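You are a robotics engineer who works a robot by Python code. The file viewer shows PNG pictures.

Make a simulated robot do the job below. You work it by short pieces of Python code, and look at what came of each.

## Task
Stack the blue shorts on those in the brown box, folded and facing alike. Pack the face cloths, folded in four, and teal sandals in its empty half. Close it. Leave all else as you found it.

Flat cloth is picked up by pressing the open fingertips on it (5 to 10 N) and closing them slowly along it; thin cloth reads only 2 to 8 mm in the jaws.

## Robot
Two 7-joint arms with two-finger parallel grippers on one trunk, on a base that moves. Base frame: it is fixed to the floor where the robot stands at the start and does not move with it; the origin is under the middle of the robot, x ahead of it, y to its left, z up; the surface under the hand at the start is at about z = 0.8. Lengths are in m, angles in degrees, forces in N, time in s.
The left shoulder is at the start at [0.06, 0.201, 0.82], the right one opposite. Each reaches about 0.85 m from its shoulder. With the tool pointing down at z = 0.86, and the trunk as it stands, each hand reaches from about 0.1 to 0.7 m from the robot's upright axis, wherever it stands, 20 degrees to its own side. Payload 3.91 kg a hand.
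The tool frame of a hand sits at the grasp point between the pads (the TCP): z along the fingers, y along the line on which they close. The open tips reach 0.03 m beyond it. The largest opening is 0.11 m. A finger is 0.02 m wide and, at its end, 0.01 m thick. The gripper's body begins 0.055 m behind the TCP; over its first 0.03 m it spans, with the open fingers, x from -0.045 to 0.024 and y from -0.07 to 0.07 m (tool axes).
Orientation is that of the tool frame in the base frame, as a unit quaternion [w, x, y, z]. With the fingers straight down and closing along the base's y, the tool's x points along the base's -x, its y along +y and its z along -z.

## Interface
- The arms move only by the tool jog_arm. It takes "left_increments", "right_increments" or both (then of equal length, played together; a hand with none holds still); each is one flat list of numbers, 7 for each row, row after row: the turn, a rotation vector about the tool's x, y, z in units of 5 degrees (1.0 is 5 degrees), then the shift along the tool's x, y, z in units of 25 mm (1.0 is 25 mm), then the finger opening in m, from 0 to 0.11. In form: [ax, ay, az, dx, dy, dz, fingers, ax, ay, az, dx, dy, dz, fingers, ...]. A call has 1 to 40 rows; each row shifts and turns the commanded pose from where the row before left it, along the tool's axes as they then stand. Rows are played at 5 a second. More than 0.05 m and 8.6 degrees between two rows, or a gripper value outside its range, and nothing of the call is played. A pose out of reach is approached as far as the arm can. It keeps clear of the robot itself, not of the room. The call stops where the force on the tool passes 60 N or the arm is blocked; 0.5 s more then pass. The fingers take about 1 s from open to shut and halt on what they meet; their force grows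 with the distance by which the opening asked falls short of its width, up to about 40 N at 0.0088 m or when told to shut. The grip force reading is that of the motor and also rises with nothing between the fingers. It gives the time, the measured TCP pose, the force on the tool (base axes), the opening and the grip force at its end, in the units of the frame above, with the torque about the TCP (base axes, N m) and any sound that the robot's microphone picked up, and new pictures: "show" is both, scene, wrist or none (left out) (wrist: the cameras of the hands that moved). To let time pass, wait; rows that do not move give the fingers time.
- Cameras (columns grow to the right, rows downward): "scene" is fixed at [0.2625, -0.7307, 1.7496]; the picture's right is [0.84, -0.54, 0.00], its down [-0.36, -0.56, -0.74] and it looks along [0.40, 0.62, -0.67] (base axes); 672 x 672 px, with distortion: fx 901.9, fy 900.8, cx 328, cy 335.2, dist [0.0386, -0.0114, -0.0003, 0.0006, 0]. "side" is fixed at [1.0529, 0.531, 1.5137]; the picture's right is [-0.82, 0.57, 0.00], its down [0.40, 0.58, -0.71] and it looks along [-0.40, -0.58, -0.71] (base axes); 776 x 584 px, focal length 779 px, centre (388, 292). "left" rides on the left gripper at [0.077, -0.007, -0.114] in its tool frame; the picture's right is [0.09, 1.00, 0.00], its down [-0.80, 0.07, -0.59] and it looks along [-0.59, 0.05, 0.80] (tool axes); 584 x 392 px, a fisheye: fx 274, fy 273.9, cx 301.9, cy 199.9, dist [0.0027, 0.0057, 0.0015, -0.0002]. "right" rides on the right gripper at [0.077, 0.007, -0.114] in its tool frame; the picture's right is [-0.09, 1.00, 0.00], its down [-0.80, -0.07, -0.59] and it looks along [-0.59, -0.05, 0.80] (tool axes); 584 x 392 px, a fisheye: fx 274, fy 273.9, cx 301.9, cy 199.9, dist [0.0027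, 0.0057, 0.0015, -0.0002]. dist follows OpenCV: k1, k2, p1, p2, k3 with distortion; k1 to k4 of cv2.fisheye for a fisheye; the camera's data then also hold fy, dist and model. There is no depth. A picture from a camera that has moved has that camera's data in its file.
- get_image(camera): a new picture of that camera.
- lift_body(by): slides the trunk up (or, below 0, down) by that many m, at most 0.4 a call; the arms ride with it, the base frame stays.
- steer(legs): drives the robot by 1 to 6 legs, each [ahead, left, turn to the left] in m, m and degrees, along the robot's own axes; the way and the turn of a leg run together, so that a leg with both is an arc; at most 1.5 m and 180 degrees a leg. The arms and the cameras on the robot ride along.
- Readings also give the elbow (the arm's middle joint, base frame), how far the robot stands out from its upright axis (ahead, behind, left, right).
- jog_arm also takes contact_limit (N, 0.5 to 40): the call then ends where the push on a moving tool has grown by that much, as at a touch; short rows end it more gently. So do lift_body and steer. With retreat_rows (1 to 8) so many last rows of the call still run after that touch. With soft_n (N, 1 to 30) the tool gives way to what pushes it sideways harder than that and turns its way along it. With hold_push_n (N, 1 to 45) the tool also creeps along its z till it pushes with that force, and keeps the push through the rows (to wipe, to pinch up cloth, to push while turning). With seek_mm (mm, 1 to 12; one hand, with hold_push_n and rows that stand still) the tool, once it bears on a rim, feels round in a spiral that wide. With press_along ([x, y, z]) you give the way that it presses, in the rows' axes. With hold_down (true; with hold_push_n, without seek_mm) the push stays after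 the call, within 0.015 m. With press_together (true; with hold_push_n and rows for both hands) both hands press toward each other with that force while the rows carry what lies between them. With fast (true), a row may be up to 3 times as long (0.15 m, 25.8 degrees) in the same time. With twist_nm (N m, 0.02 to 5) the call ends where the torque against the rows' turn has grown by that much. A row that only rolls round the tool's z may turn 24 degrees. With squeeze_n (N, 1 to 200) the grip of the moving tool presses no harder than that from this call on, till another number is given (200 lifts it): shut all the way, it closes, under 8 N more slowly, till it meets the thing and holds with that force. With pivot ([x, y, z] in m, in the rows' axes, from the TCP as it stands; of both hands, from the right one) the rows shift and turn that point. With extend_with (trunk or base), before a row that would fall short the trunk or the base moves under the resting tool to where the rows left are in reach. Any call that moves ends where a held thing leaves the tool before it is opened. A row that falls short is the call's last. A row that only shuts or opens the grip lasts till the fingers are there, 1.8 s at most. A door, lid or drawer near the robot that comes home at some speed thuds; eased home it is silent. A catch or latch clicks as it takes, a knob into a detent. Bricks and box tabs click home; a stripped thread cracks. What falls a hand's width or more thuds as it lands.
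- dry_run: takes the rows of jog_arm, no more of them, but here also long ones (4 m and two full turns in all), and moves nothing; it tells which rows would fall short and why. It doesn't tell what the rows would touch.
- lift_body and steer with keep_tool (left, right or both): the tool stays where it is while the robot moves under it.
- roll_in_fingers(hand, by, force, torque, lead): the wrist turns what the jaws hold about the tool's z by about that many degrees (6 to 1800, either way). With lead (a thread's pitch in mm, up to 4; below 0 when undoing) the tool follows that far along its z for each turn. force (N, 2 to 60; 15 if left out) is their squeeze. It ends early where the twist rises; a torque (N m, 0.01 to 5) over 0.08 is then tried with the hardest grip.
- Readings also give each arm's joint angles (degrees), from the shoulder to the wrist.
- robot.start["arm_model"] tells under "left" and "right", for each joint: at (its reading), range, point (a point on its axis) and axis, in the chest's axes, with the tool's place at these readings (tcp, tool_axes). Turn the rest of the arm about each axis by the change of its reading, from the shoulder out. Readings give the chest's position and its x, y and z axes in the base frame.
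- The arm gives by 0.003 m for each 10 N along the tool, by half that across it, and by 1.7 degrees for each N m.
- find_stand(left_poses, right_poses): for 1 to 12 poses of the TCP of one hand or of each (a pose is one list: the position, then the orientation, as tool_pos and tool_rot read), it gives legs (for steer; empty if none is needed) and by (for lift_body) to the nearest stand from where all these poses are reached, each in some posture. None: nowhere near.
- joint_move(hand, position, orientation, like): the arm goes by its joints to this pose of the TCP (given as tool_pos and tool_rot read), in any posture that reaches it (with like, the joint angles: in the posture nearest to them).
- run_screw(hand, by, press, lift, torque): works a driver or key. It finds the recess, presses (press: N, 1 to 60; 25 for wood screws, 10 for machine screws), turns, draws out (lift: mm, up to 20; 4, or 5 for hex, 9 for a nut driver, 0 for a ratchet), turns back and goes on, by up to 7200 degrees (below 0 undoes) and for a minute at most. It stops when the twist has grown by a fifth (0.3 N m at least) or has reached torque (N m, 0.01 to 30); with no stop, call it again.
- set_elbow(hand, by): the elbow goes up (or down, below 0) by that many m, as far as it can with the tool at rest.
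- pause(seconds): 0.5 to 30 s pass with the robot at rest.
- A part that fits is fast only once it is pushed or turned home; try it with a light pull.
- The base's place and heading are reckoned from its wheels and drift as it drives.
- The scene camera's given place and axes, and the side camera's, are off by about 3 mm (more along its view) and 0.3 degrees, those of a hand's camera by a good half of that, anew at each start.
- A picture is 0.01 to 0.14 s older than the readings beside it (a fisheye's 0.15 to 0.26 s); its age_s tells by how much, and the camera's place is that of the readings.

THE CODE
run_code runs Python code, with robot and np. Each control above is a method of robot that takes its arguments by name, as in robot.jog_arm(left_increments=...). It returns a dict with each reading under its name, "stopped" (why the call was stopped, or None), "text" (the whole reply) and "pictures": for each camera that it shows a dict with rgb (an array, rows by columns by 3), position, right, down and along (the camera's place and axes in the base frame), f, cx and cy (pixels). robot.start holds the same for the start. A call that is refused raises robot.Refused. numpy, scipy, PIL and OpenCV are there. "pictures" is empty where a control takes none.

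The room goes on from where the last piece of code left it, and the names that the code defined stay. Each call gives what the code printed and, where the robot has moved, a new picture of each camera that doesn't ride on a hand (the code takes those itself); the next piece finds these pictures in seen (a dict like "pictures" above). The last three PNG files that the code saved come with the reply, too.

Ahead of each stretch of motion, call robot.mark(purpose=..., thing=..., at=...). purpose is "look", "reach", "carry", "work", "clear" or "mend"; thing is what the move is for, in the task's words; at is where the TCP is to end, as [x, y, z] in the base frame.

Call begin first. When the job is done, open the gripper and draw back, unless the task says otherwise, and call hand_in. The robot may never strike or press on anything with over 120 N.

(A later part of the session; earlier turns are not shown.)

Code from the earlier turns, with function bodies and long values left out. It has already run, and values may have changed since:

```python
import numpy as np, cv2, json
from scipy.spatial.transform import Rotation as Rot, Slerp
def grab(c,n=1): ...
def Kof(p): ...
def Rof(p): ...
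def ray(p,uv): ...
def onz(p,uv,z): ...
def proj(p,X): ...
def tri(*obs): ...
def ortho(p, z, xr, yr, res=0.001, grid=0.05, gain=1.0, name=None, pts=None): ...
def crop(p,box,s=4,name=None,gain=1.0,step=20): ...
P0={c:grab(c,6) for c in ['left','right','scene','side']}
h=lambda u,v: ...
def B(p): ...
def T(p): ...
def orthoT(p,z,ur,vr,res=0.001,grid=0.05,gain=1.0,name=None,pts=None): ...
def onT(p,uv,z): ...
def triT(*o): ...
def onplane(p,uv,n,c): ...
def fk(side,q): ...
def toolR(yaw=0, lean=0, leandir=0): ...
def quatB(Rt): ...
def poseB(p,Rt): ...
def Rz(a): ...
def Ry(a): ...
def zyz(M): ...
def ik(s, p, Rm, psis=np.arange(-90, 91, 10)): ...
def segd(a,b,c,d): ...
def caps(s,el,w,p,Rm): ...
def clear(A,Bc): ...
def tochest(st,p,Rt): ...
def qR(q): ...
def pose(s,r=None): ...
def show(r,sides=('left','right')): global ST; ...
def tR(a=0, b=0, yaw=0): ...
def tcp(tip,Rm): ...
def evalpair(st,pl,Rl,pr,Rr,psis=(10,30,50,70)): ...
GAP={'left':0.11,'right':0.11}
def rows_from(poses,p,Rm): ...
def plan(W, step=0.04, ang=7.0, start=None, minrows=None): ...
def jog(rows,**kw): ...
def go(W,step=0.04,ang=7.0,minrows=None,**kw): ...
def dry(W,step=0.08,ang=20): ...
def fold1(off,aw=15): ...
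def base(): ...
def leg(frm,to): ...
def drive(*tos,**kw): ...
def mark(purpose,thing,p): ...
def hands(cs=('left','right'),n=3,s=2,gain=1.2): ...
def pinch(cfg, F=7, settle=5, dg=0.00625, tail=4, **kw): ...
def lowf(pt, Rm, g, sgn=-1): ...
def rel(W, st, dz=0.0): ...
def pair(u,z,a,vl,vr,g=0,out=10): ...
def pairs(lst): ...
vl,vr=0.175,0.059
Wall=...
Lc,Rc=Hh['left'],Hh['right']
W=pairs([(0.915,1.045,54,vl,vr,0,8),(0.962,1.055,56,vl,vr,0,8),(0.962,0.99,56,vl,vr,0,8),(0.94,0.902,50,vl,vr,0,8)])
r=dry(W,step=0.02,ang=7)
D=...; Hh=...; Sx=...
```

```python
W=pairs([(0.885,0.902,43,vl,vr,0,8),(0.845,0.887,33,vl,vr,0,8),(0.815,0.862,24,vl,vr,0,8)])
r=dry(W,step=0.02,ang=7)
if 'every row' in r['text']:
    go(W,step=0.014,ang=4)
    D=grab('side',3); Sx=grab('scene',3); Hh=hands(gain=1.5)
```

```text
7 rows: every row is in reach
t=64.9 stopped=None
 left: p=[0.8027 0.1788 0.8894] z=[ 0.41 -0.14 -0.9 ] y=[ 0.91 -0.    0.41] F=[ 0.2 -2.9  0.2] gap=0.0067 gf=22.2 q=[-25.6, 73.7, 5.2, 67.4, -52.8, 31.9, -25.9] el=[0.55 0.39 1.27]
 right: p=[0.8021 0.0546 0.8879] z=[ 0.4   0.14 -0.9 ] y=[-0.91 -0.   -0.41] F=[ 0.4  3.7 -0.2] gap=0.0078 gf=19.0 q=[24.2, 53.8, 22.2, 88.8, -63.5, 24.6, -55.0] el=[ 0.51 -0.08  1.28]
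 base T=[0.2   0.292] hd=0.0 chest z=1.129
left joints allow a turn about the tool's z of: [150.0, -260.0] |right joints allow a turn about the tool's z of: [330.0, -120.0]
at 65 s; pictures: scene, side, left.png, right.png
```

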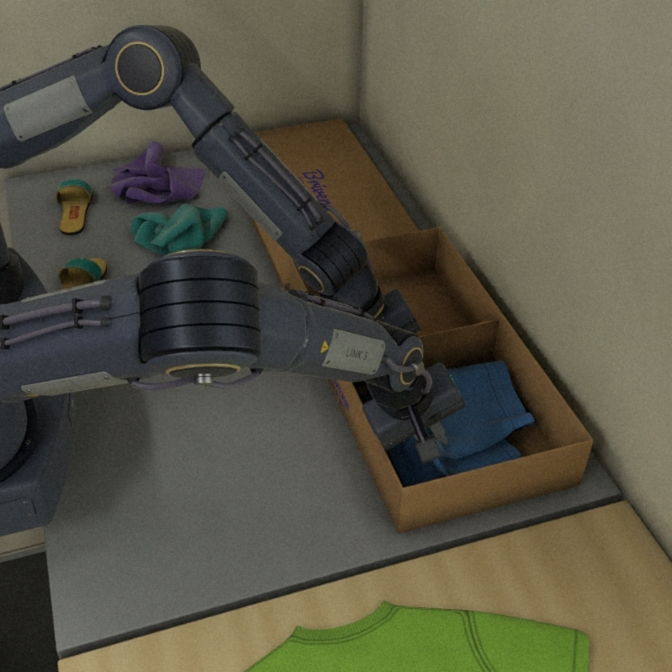

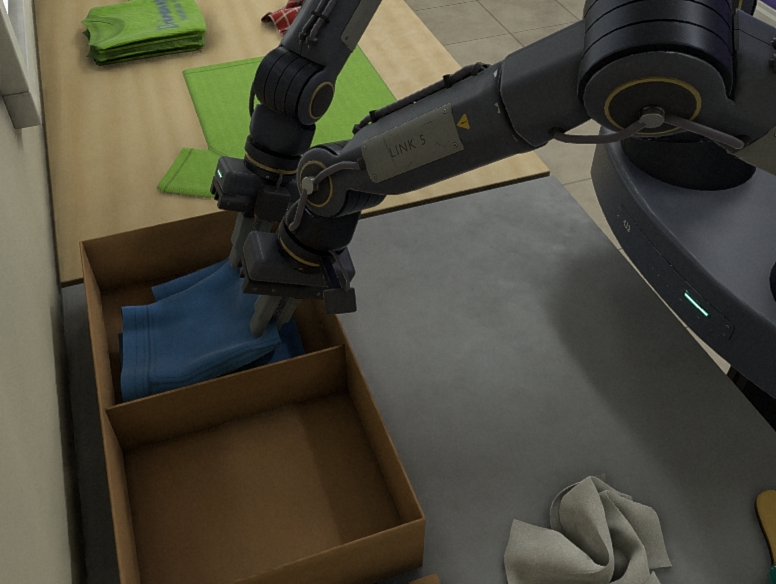

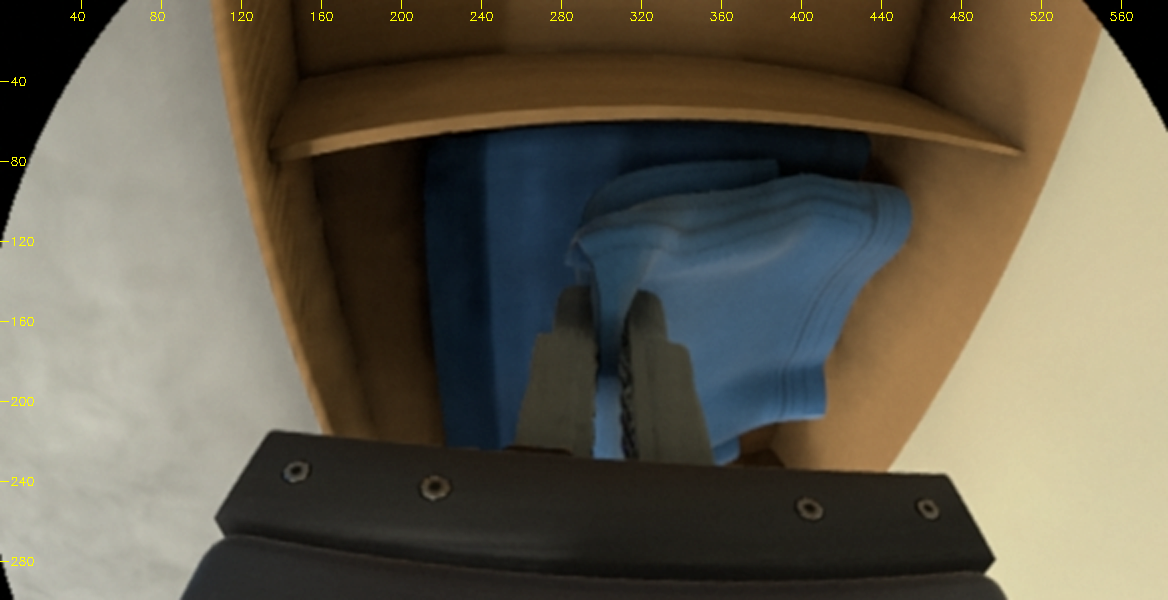

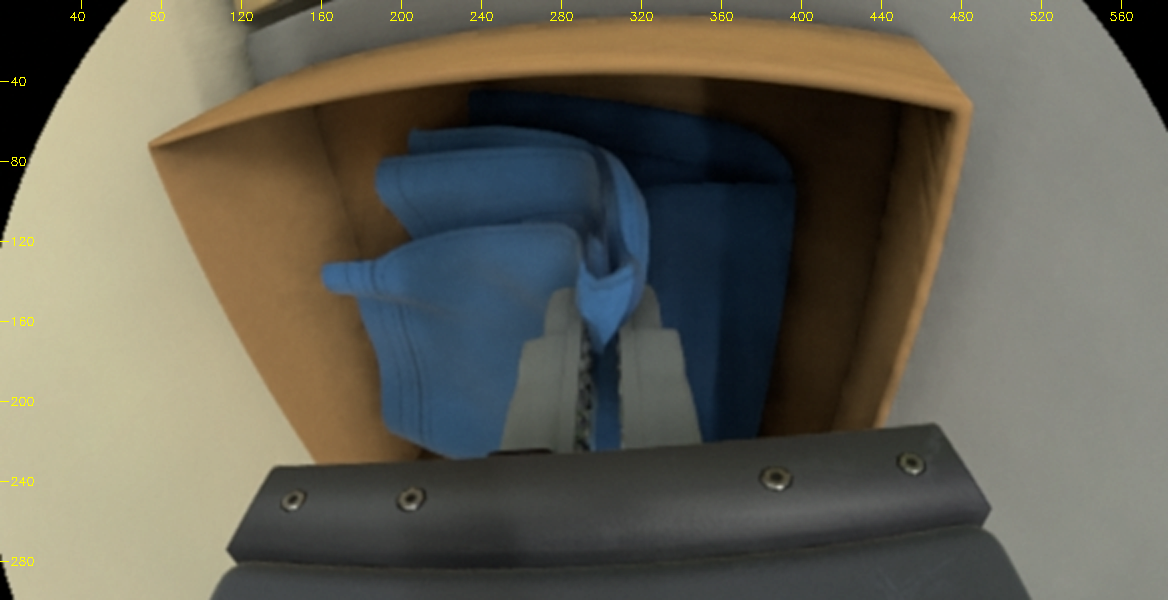

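```python
vl,vr=0.177,0.062
W=pairs([(0.803,0.845,20,vl,vr,0,8),(0.797,0.829,15,vl,vr,0,8)])
go(W,step=0.01,ang=4)
GAP['left']=GAP['right']=0.008
W=pairs([(0.793,0.831,15,vl,vr,0.03,8),(0.788,0.836,14,vl,vr,0.048,8),(0.783,0.86,12,vl,vr,0.05,8),(0.778,0.905,10,vl,vr,0.05,8)])
mark('clear','blue shorts',W['right'][-1][0])
go(W,step=[0.002,0.003,0.01,0.02],ang=4)
D=grab('side',3); Sx=grab('scene',3); Hh=hands(gain=1.5)
```

```text
t=66.2 stopped=None
 left: p=[0.7894 0.1818 0.8616] z=[ 0.26 -0.14 -0.95] y=[0.96 0.   0.27] F=[ 0.1 -2.5  7.2] gap=0.007 gf=22.7 q=[-20.6, 77.8, 11.8, 62.6, -47.2, 39.1, -34.5] el=[0.57 0.41 1.24]
 right: p=[0.7893 0.0573 0.8613] z=[ 0.26  0.14 -0.95] y=[-0.96  0.   -0.27] F=[-0.7  2.9  6.2] gap=0.0081 gf=19.9 q=[25.7, 58.7, 25.5, 83.8, -57.3, 34.5, -61.9] el=[ 0.52 -0.09  1.25]
 base T=[0.2   0.292] hd=0.0 chest z=1.1293
left joints allow a turn about the tool's z of: [140.0, -260.0] |right joints allow a turn about the tool's z of: [310.0, -110.0]
t=68.8 stopped=None
 left: p=[0.773  0.1824 0.9304] z=[ 0.16 -0.13 -0.98] y=[0.99 0.   0.16] F=[0.  0.3 0.1] gap=0.0481 gf=0.0 q=[-20.5, 70.8, 16.9, 62.8, -41.1, 51.5, -38.9] el=[0.56 0.43 1.27]
 right: p=[0.7737 0.0568 0.9316] z=[ 0.16  0.14 -0.98] y=[-0.99 -0.   -0.17] F=[ 0.1 -0.3 -0.7] gap=0.0483 gf=0.0 q=[25.9, 51.1, 31.0, 84.2, -48.7, 48.1, -66.7] el=[ 0.49 -0.09  1.29]
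 base T=[0.2   0.292] hd=0.0 chest z=1.1289
left joints allow a turn about the tool's z of: [140.0, -250.0] |right joints allow a turn about the tool's z of: [310.0, -110.0]
at 69 s; pictures: scene, side, left.png, right.png
```

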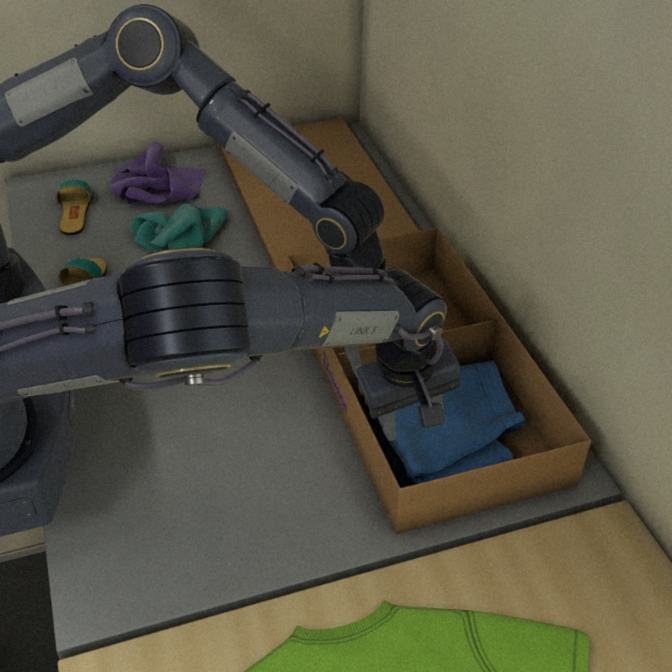

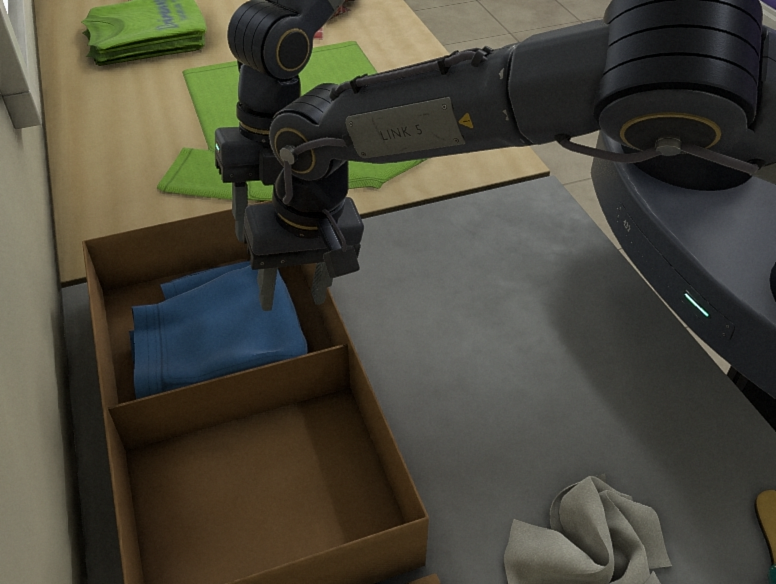

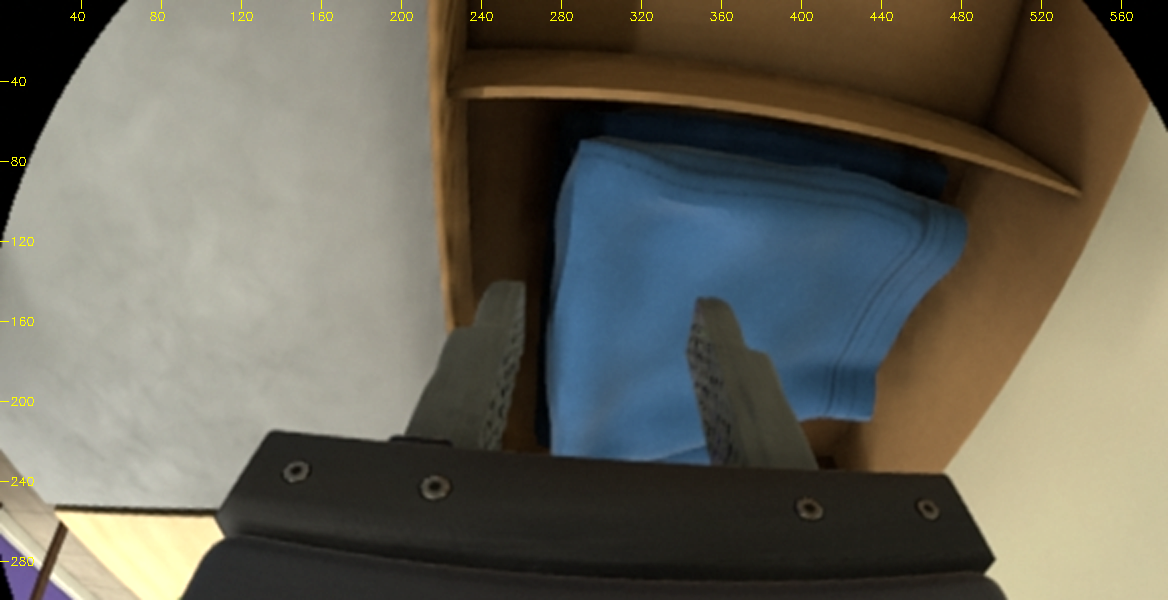

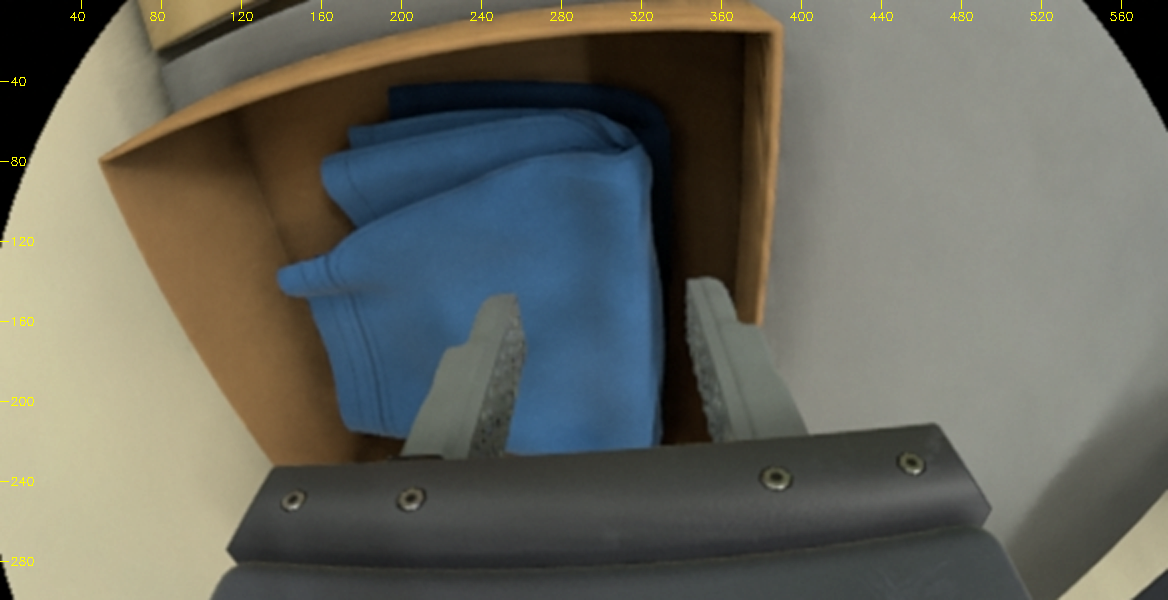

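```python
D=grab('side',16); Sx=grab('scene',16)
crop(D,(490,460,690,584),s=6,name='a.png',gain=1.7,step=10)
crop(Sx,(130,245,255,335),s=9,name='b.png',gain=1.5,step=10)
crop(P0['left'],(320,165,440,245),s=9,name='c.png',gain=1.3,step=10);
```

```text
at 69 s; pictures: a.png, b.png, c.png
```

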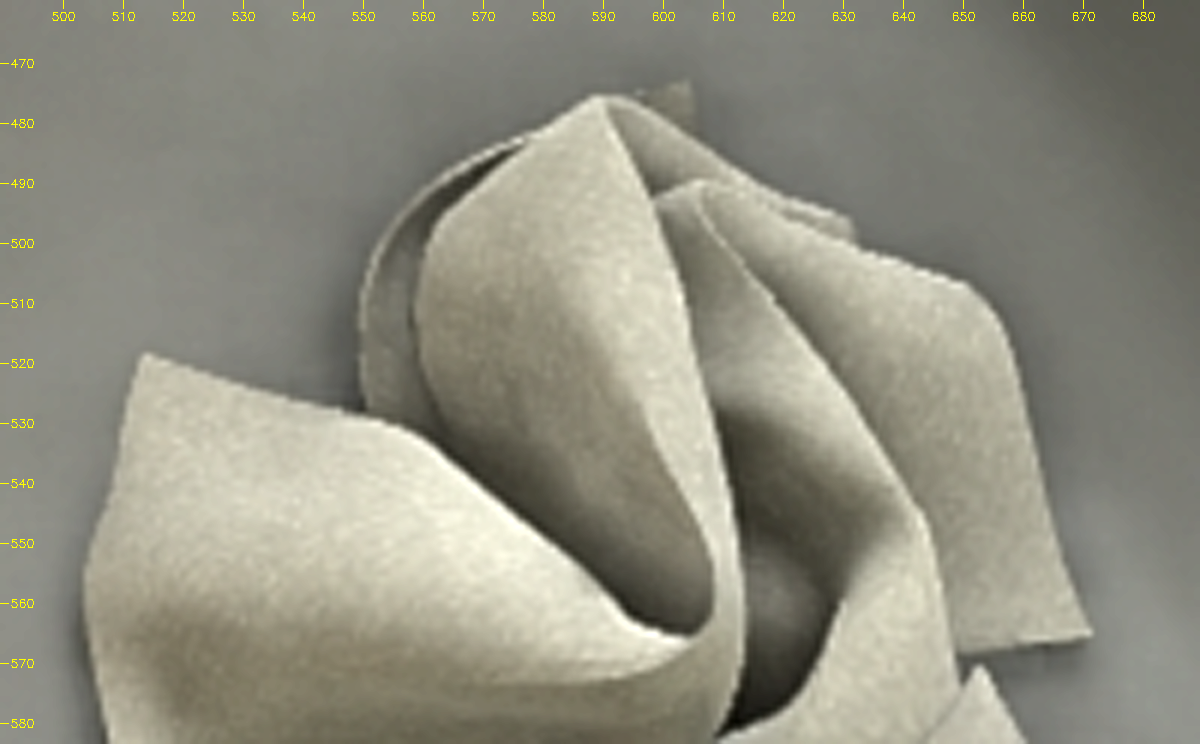

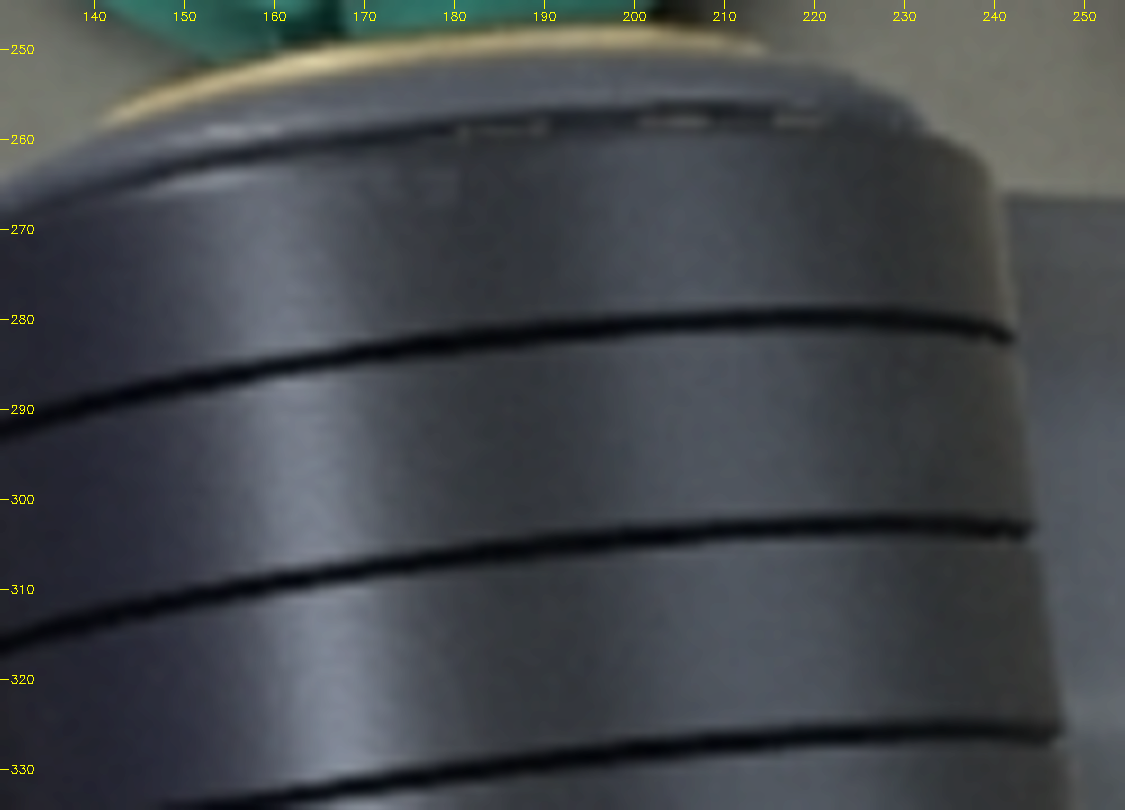

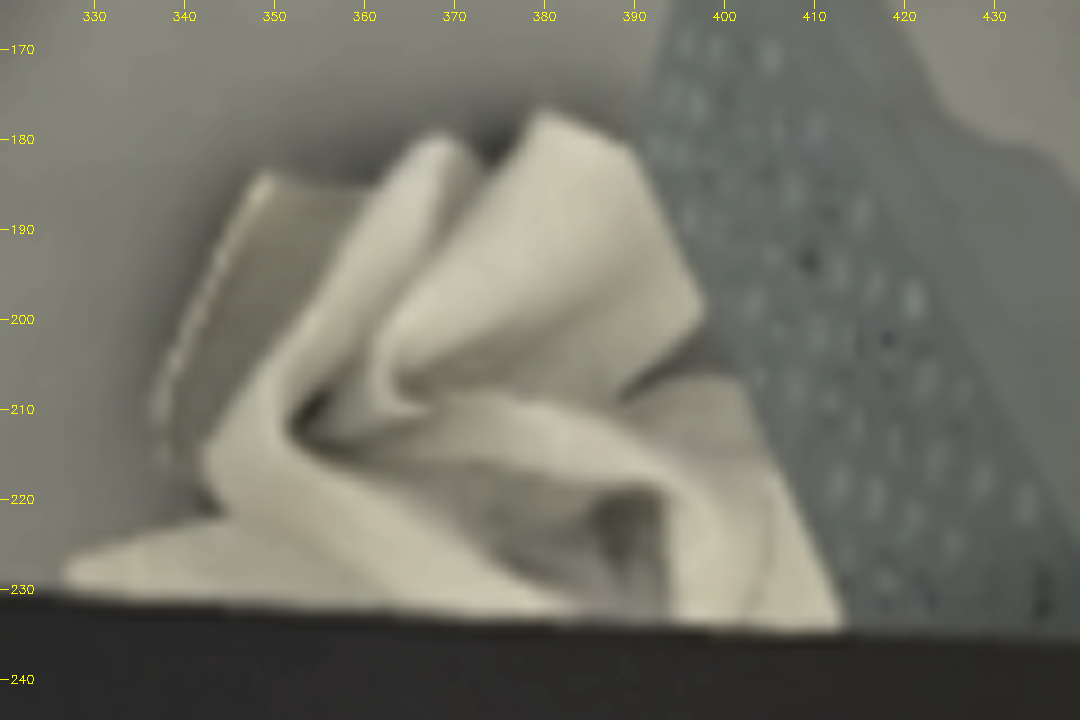

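```python
S0,L0=P0['scene'],P0['left']
print('A',triT((S0,(230,316)),(D,(514,518.5)),(L0,(326,228))))
print('D',triT((S0,(165,326)),(D,(604,473)),(L0,(349,184))))
print('C',triT((S0,(146,293)),(D,(671,565)),(L0,(398,199))))
print('B',triT((S0,(151,267)),(D,(653,570))))
ST3=(0.09,0.33,0.0)
Wh={'left':[(tcp((0.57,0.62,0.97),tR(0,0,-20)),tR(0,0,-20),0.04)],'right':[(tcp((0.59,0.40,0.97),tR(0,10,55)),tR(0,10,55),0.04)]}
Wr=rel(Wh,ST3)
pl,Rl=pose('left'); pr,Rr=pose('right')
def mid(Ra,Rb,t): return Slerp([0,1],Rot.from_matrix([Ra,Rb]))(t).as_matrix()
W={'left':[(pl+np.array([-0.01,0.06,0.05]),mid(Rl,Wr['left'][0][1],0.15),0.045),Wr['left'][0]],'right':[(pr+np.array([-0.01,0.03,0.05]),mid(Rr,Wr['right'][0][1],0.15),0.045),Wr['right'][0]]}
r=dry(W,step=0.04)
if 'every row' in r['text']:
    mark('reach','white face cloth',Wh['left'][0][0])
    go(W); drive(ST3)
    Hh=hands(n=6)
```

```text
A (array([0.6325, 0.4535, 0.8023]), [0.0022, 0.0007, 0.002])
D (array([0.5266, 0.4457, 0.816 ]), [0.003, 0.0011, 0.0033])
C (array([0.5188, 0.5459, 0.8091]), [0.0031, 0.0051, 0.0075])
B (array([0.5411, 0.5618, 0.8425]), [0.0101, 0.0101])
11 rows: every row is in reach
t=72.2 stopped=None
 left: p=[0.68   0.5809 0.9991] z=[ 0. -0. -1.] y=[ 0.34  0.94 -0.  ] F=[-0.1 -0.   0.1] gap=0.0389 gf=0.1 q=[8.5, 30.9, 1.1, 96.2, -25.8, 52.8, -11.9] el=[0.43 0.62 1.39]
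 right: p=[0.7018 0.3566 0.9989] z=[ 0.    0.16 -0.99] y=[-0.82  0.57  0.09] F=[-0.2  0.3  0. ] gap=0.0392 gf=0.1 q=[-12.8, 57.1, 27.2, 78.6, -37.9, 59.3, -2.0] el=[0.54 0.09 1.32]
 base T=[0.2   0.292] hd=0.0 chest z=1.1293
left joints allow a turn about the tool's z of: [180.0, -250.0] |right joints allow a turn about the tool's z of: [230.0, -180.0]
t=73.8 stopped=None
 left: p=[0.5722 0.6177 0.9988] z=[ 0. -0. -1.] y=[ 0.34  0.94 -0.  ] F=[-0.1  0.3  0.2] gap=0.0389 gf=0.0 q=[8.5, 31.0, 1.1, 96.3, -25.8, 52.7, -11.8] el=[0.32 0.65 1.39]
 right: p=[0.5936 0.3944 0.9991] z=[-0.    0.17 -0.99] y=[-0.82  0.57  0.1 ] F=[ 0.4  0.1 -0.2] gap=0.0392 gf=0.0 q=[-12.7, 57.2, 27.4, 78.5, -37.7, 59.5, -2.2] el=[0.43 0.12 1.32]
 base T=[0.09 0.33] hd=0.1 chest z=1.1294
at 74 s; pictures: scene, side, left.png, right.png
```

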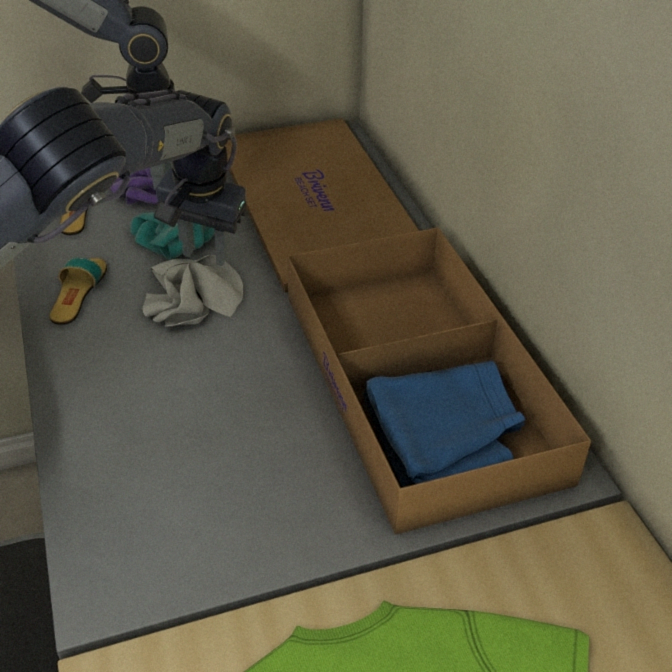

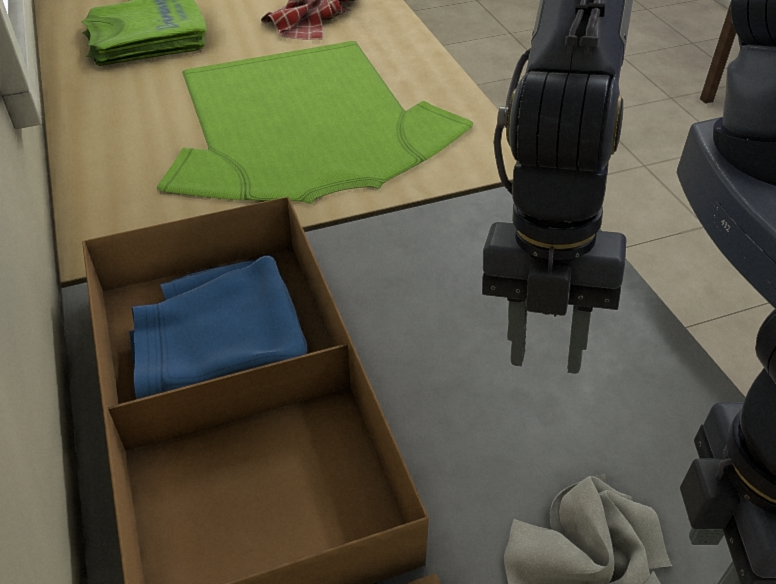

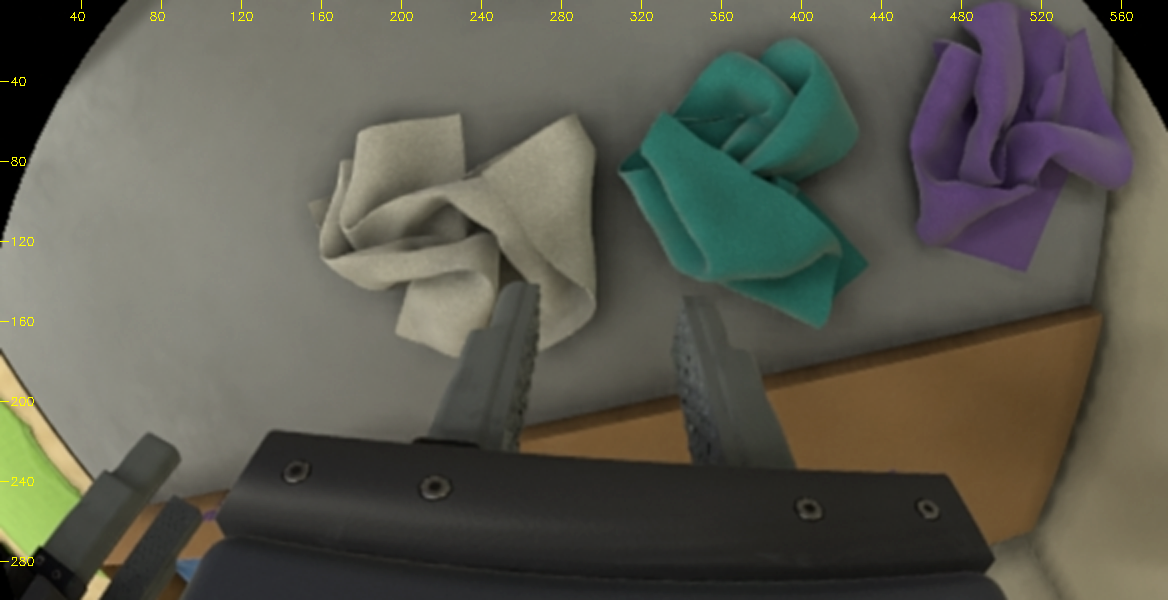

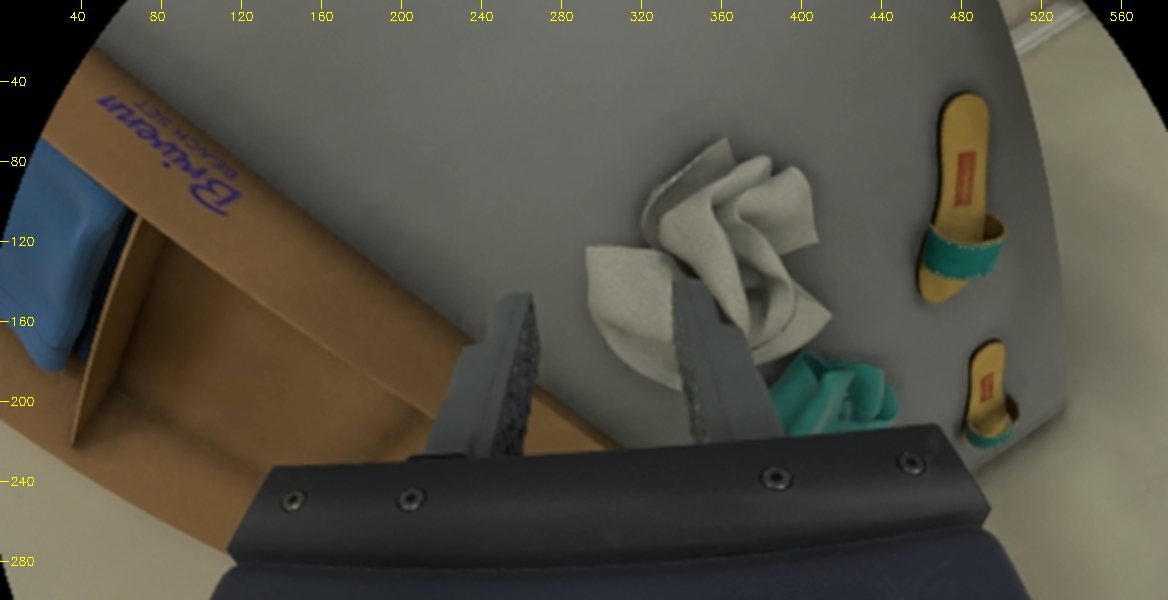

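```python
Lc=grab('left',16); Rc=grab('right',16); L1_,R1_=Lc,Rc
crop(Lc,(145,45,310,190),s=7,name='a.png',gain=1.6,step=10)
crop(Rc,(280,60,425,205),s=7,name='b.png',gain=1.8,step=10)
crop(Lc,(300,0,584,175),s=4,name='c.png',gain=1.9,step=20);
```

```text
at 74 s; pictures: a.png, b.png, c.png
```

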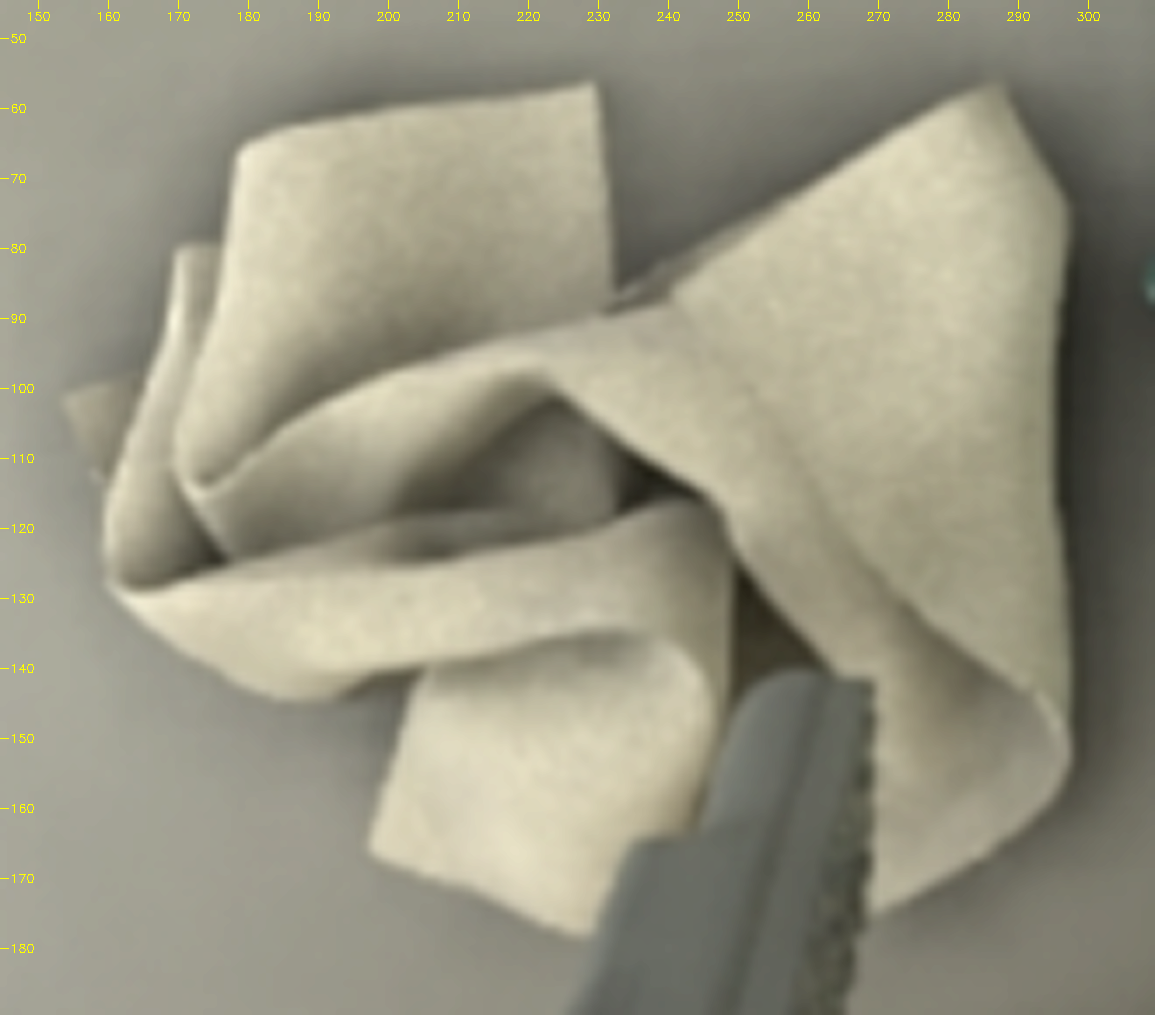

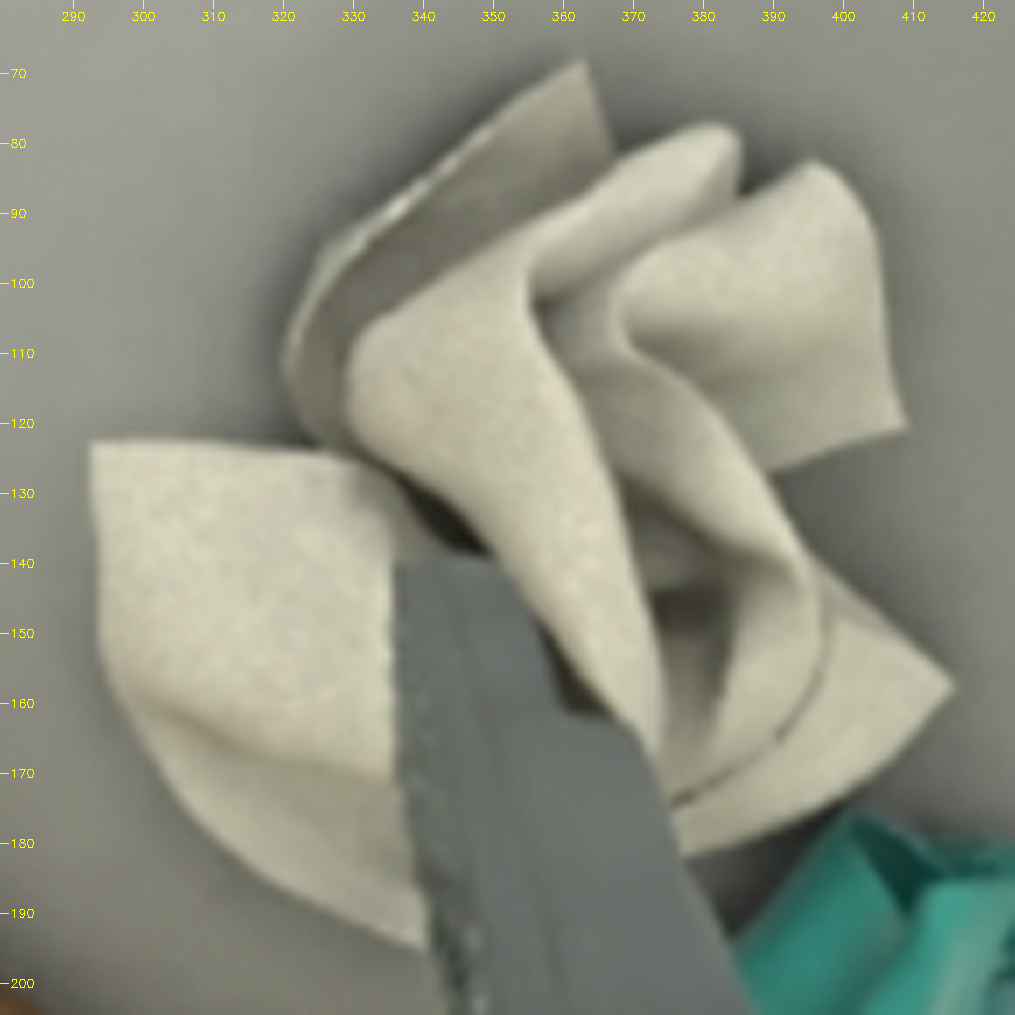

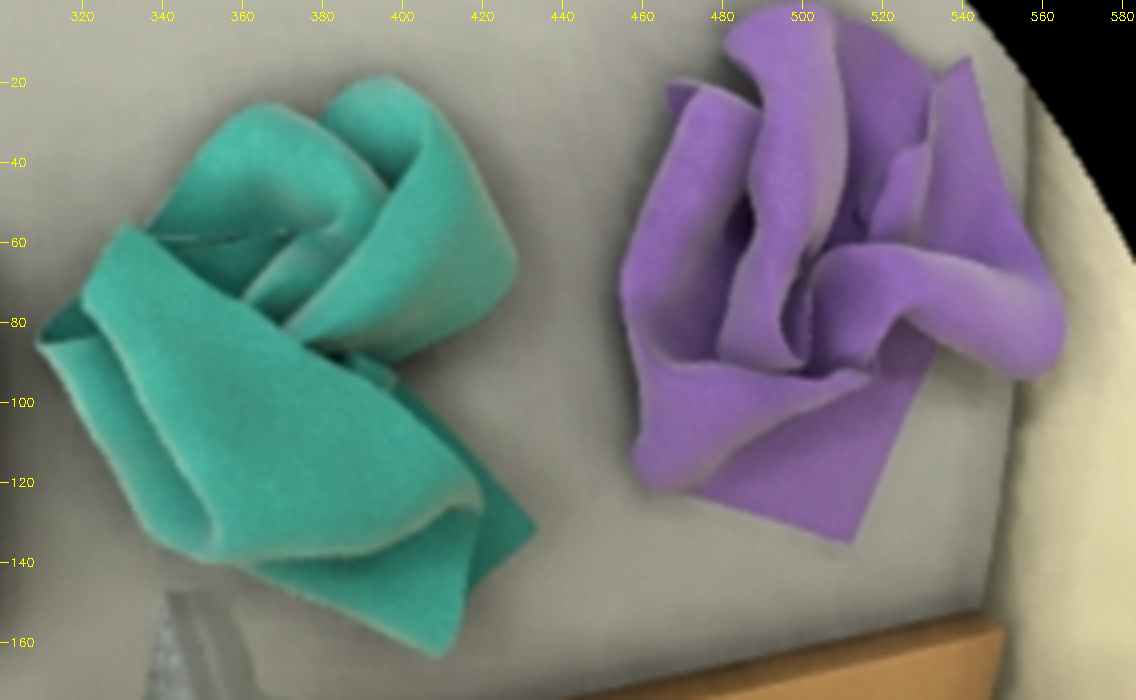

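```python
Sx=grab('scene',12); D=grab('side',6)
print('A',triT((Lc,(197,166)),(Rc,(292.5,122.5))),triT((Sx,(230,316)),(D,(514,518.5))))
print('B',triT((Lc,(287,56.5)),(Rc,(416,157.5))),triT((Lc,(287,56.5)),(Rc,(416,157.5)),(Sx,(151,267))))
print('C',triT((Lc,(229.5,56.5)),(Rc,(409,121))),'D',triT((Lc,(153.5,101)),(Rc,(362.5,68))))
def epi(p,uv,q,zs=(0.8,0.81,0.82,0.83,0.84,0.85,0.86)):
    for z in zs: print('   z',z,onT(p,uv,z)[:2],proj(q,onz(p,uv,z))[0].round(1))
print('bend');epi(Lc,(297,75),Rc); print('edge');epi(Lc,(262,70),Rc)
orthoT(Lc,0.82,(0.45,0.74),(0.40,0.70),res=0.0004,name='o1.png',gain=1.6,grid=0.02)
orthoT(Rc,0.803,(0.45,0.74),(0.40,0.70),res=0.0004,name='o2.png',gain=1.8,grid=0.02)
crop(Sx,(130,245,255,335),s=9,name='b.png',gain=1.5,step=10);
```

```text
A (array([0.6289, 0.4523, 0.799 ]), [0.0002, 0.0002]) (array([0.6335, 0.4534, 0.8041]), [0.0008, 0.0008])
B (array([0.5273, 0.612 , 0.8059]), [0.0001, 0.0001]) (array([0.5301, 0.6116, 0.809 ]), [0.0033, 0.0032, 0.006])
C (array([0.5083, 0.5509, 0.8026]), [0.0006, 0.0006]) D (array([0.5219, 0.4445, 0.8137]), [0.0002, 0.0002])
bend
   z 0.8 [0.5515 0.6164] [402.5 165.6]
   z 0.81 [0.5497 0.6171] [406.1 169.3]
   z 0.82 [0.548  0.6177] [409.9 173. ]
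   z 0.83 [0.5462 0.6184] [413.7 177. ]
   z 0.84 [0.5445 0.6191] [417.6 181. ]
   z 0.85 [0.5427 0.6197] [421.7 185.2]
   z 0.86 [0.541  0.6204] [425.8 189.6]
edge
   z 0.8 [0.5348 0.5803] [401.9 144.3]
   z 0.81 [0.5336 0.5822] [405.8 148.5]
   z 0.82 [0.5324 0.584 ] [409.9 152.9]
   z 0.83 [0.5312 0.5858] [414.  157.4]
   z 0.84 [0.5299 0.5876] [418.3 162.1]
   z 0.85 [0.5287 0.5894] [422.6 167. ]
   z 0.86 [0.5275 0.5913] [427.1 172. ]
at 74 s; pictures: o1.png, o2.png, b.png
```

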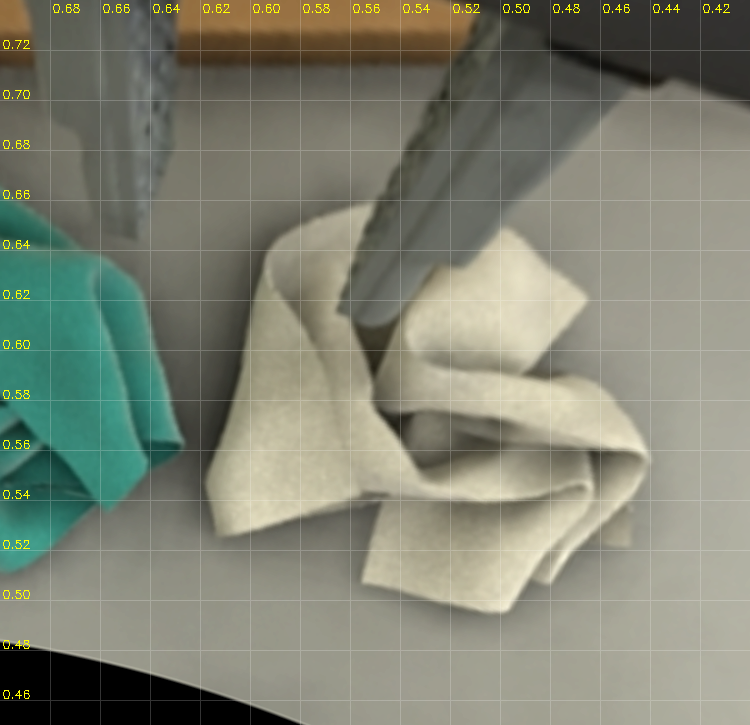

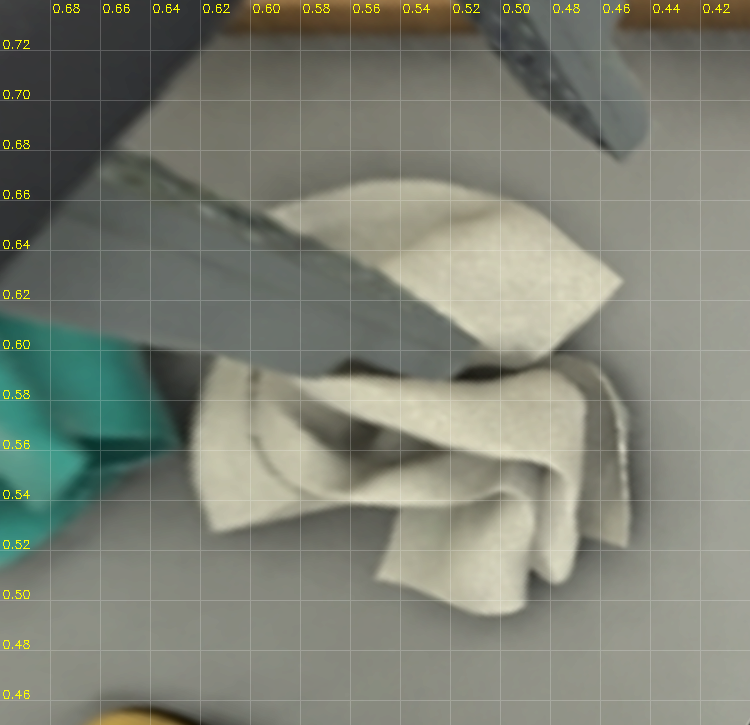

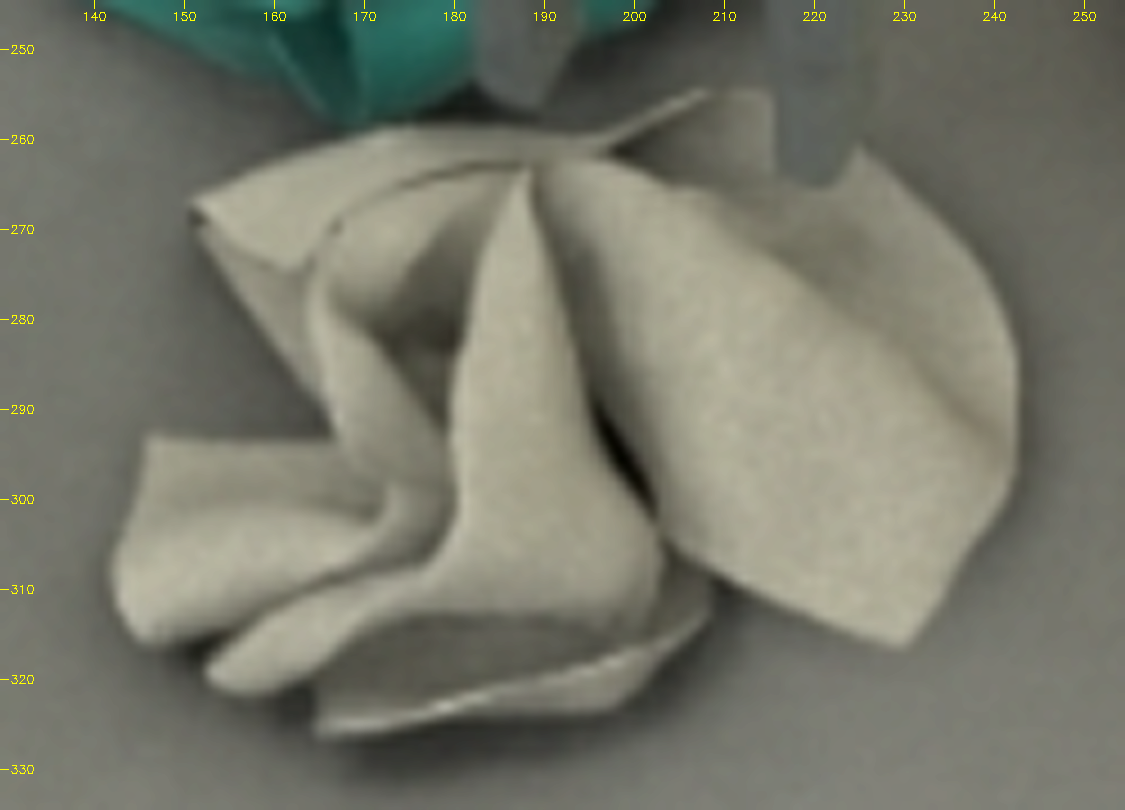

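```python
RA=tR(0,0,0); RS=tR(0,70,90)
pl,Rl=pose('left'); pr,Rr=pose('right')
W={'left':[((0.61,0.52,0.96),tR(0,0,-8),0.032),(tcp((0.629,0.477,0.84),RA),RA,0.03)],
   'right':[((0.57,0.25,1.0),mid(Rr,RS,0.55),0.045),(tcp((0.55,0.17,0.99),RS),RS,0.05)]}
r=dry(W,step=0.04)
if 'every row' in r['text']:
    mark('reach','white face cloth',(0.629,0.477,0.832))
    go(W,step=[0.04,0.03]); Hh=hands(('left',),n=4,gain=1.4)
    print(onT(Hh['left'],proj(Hh['left'],B((0.629,0.4523,0.8))),0.8),proj(Hh['left'],B((0.629,0.4523,0.8))))
```

```text
9 rows: every row is in reach
t=77.0 stopped=None
 left: p=[0.6287 0.4773 0.8695] z=[-0. -0. -1.] y=[ 0.  1. -0.] F=[-0.  -0.2 -0.1] gap=0.03 gf=0.1 q=[-6.8, 58.1, -5.0, 84.5, -24.2, 41.5, 22.7] el=[0.44 0.56 1.31]
 right: p=[0.5501 0.1429 0.9994] z=[ 0.    0.94 -0.34] y=[-1.  0. -0.] F=[ 0.1 -0.1 -0.4] gap=0.0491 gf=0.0 q=[68.1, 73.4, 73.7, 95.5, -20.9, 61.7, -89.6] el=[ 0.27 -0.19  1.12]
 base T=[0.089 0.33 ] hd=0.0 chest z=1.1295
left joints allow a turn about the tool's z of: [220.0, -200.0] |right joints allow a turn about the tool's z of: [320.0, -110.0]
[0.629  0.4523 0.8   ] [[268.2081 133.4837]]
at 77 s; pictures: scene, side, left.png
```

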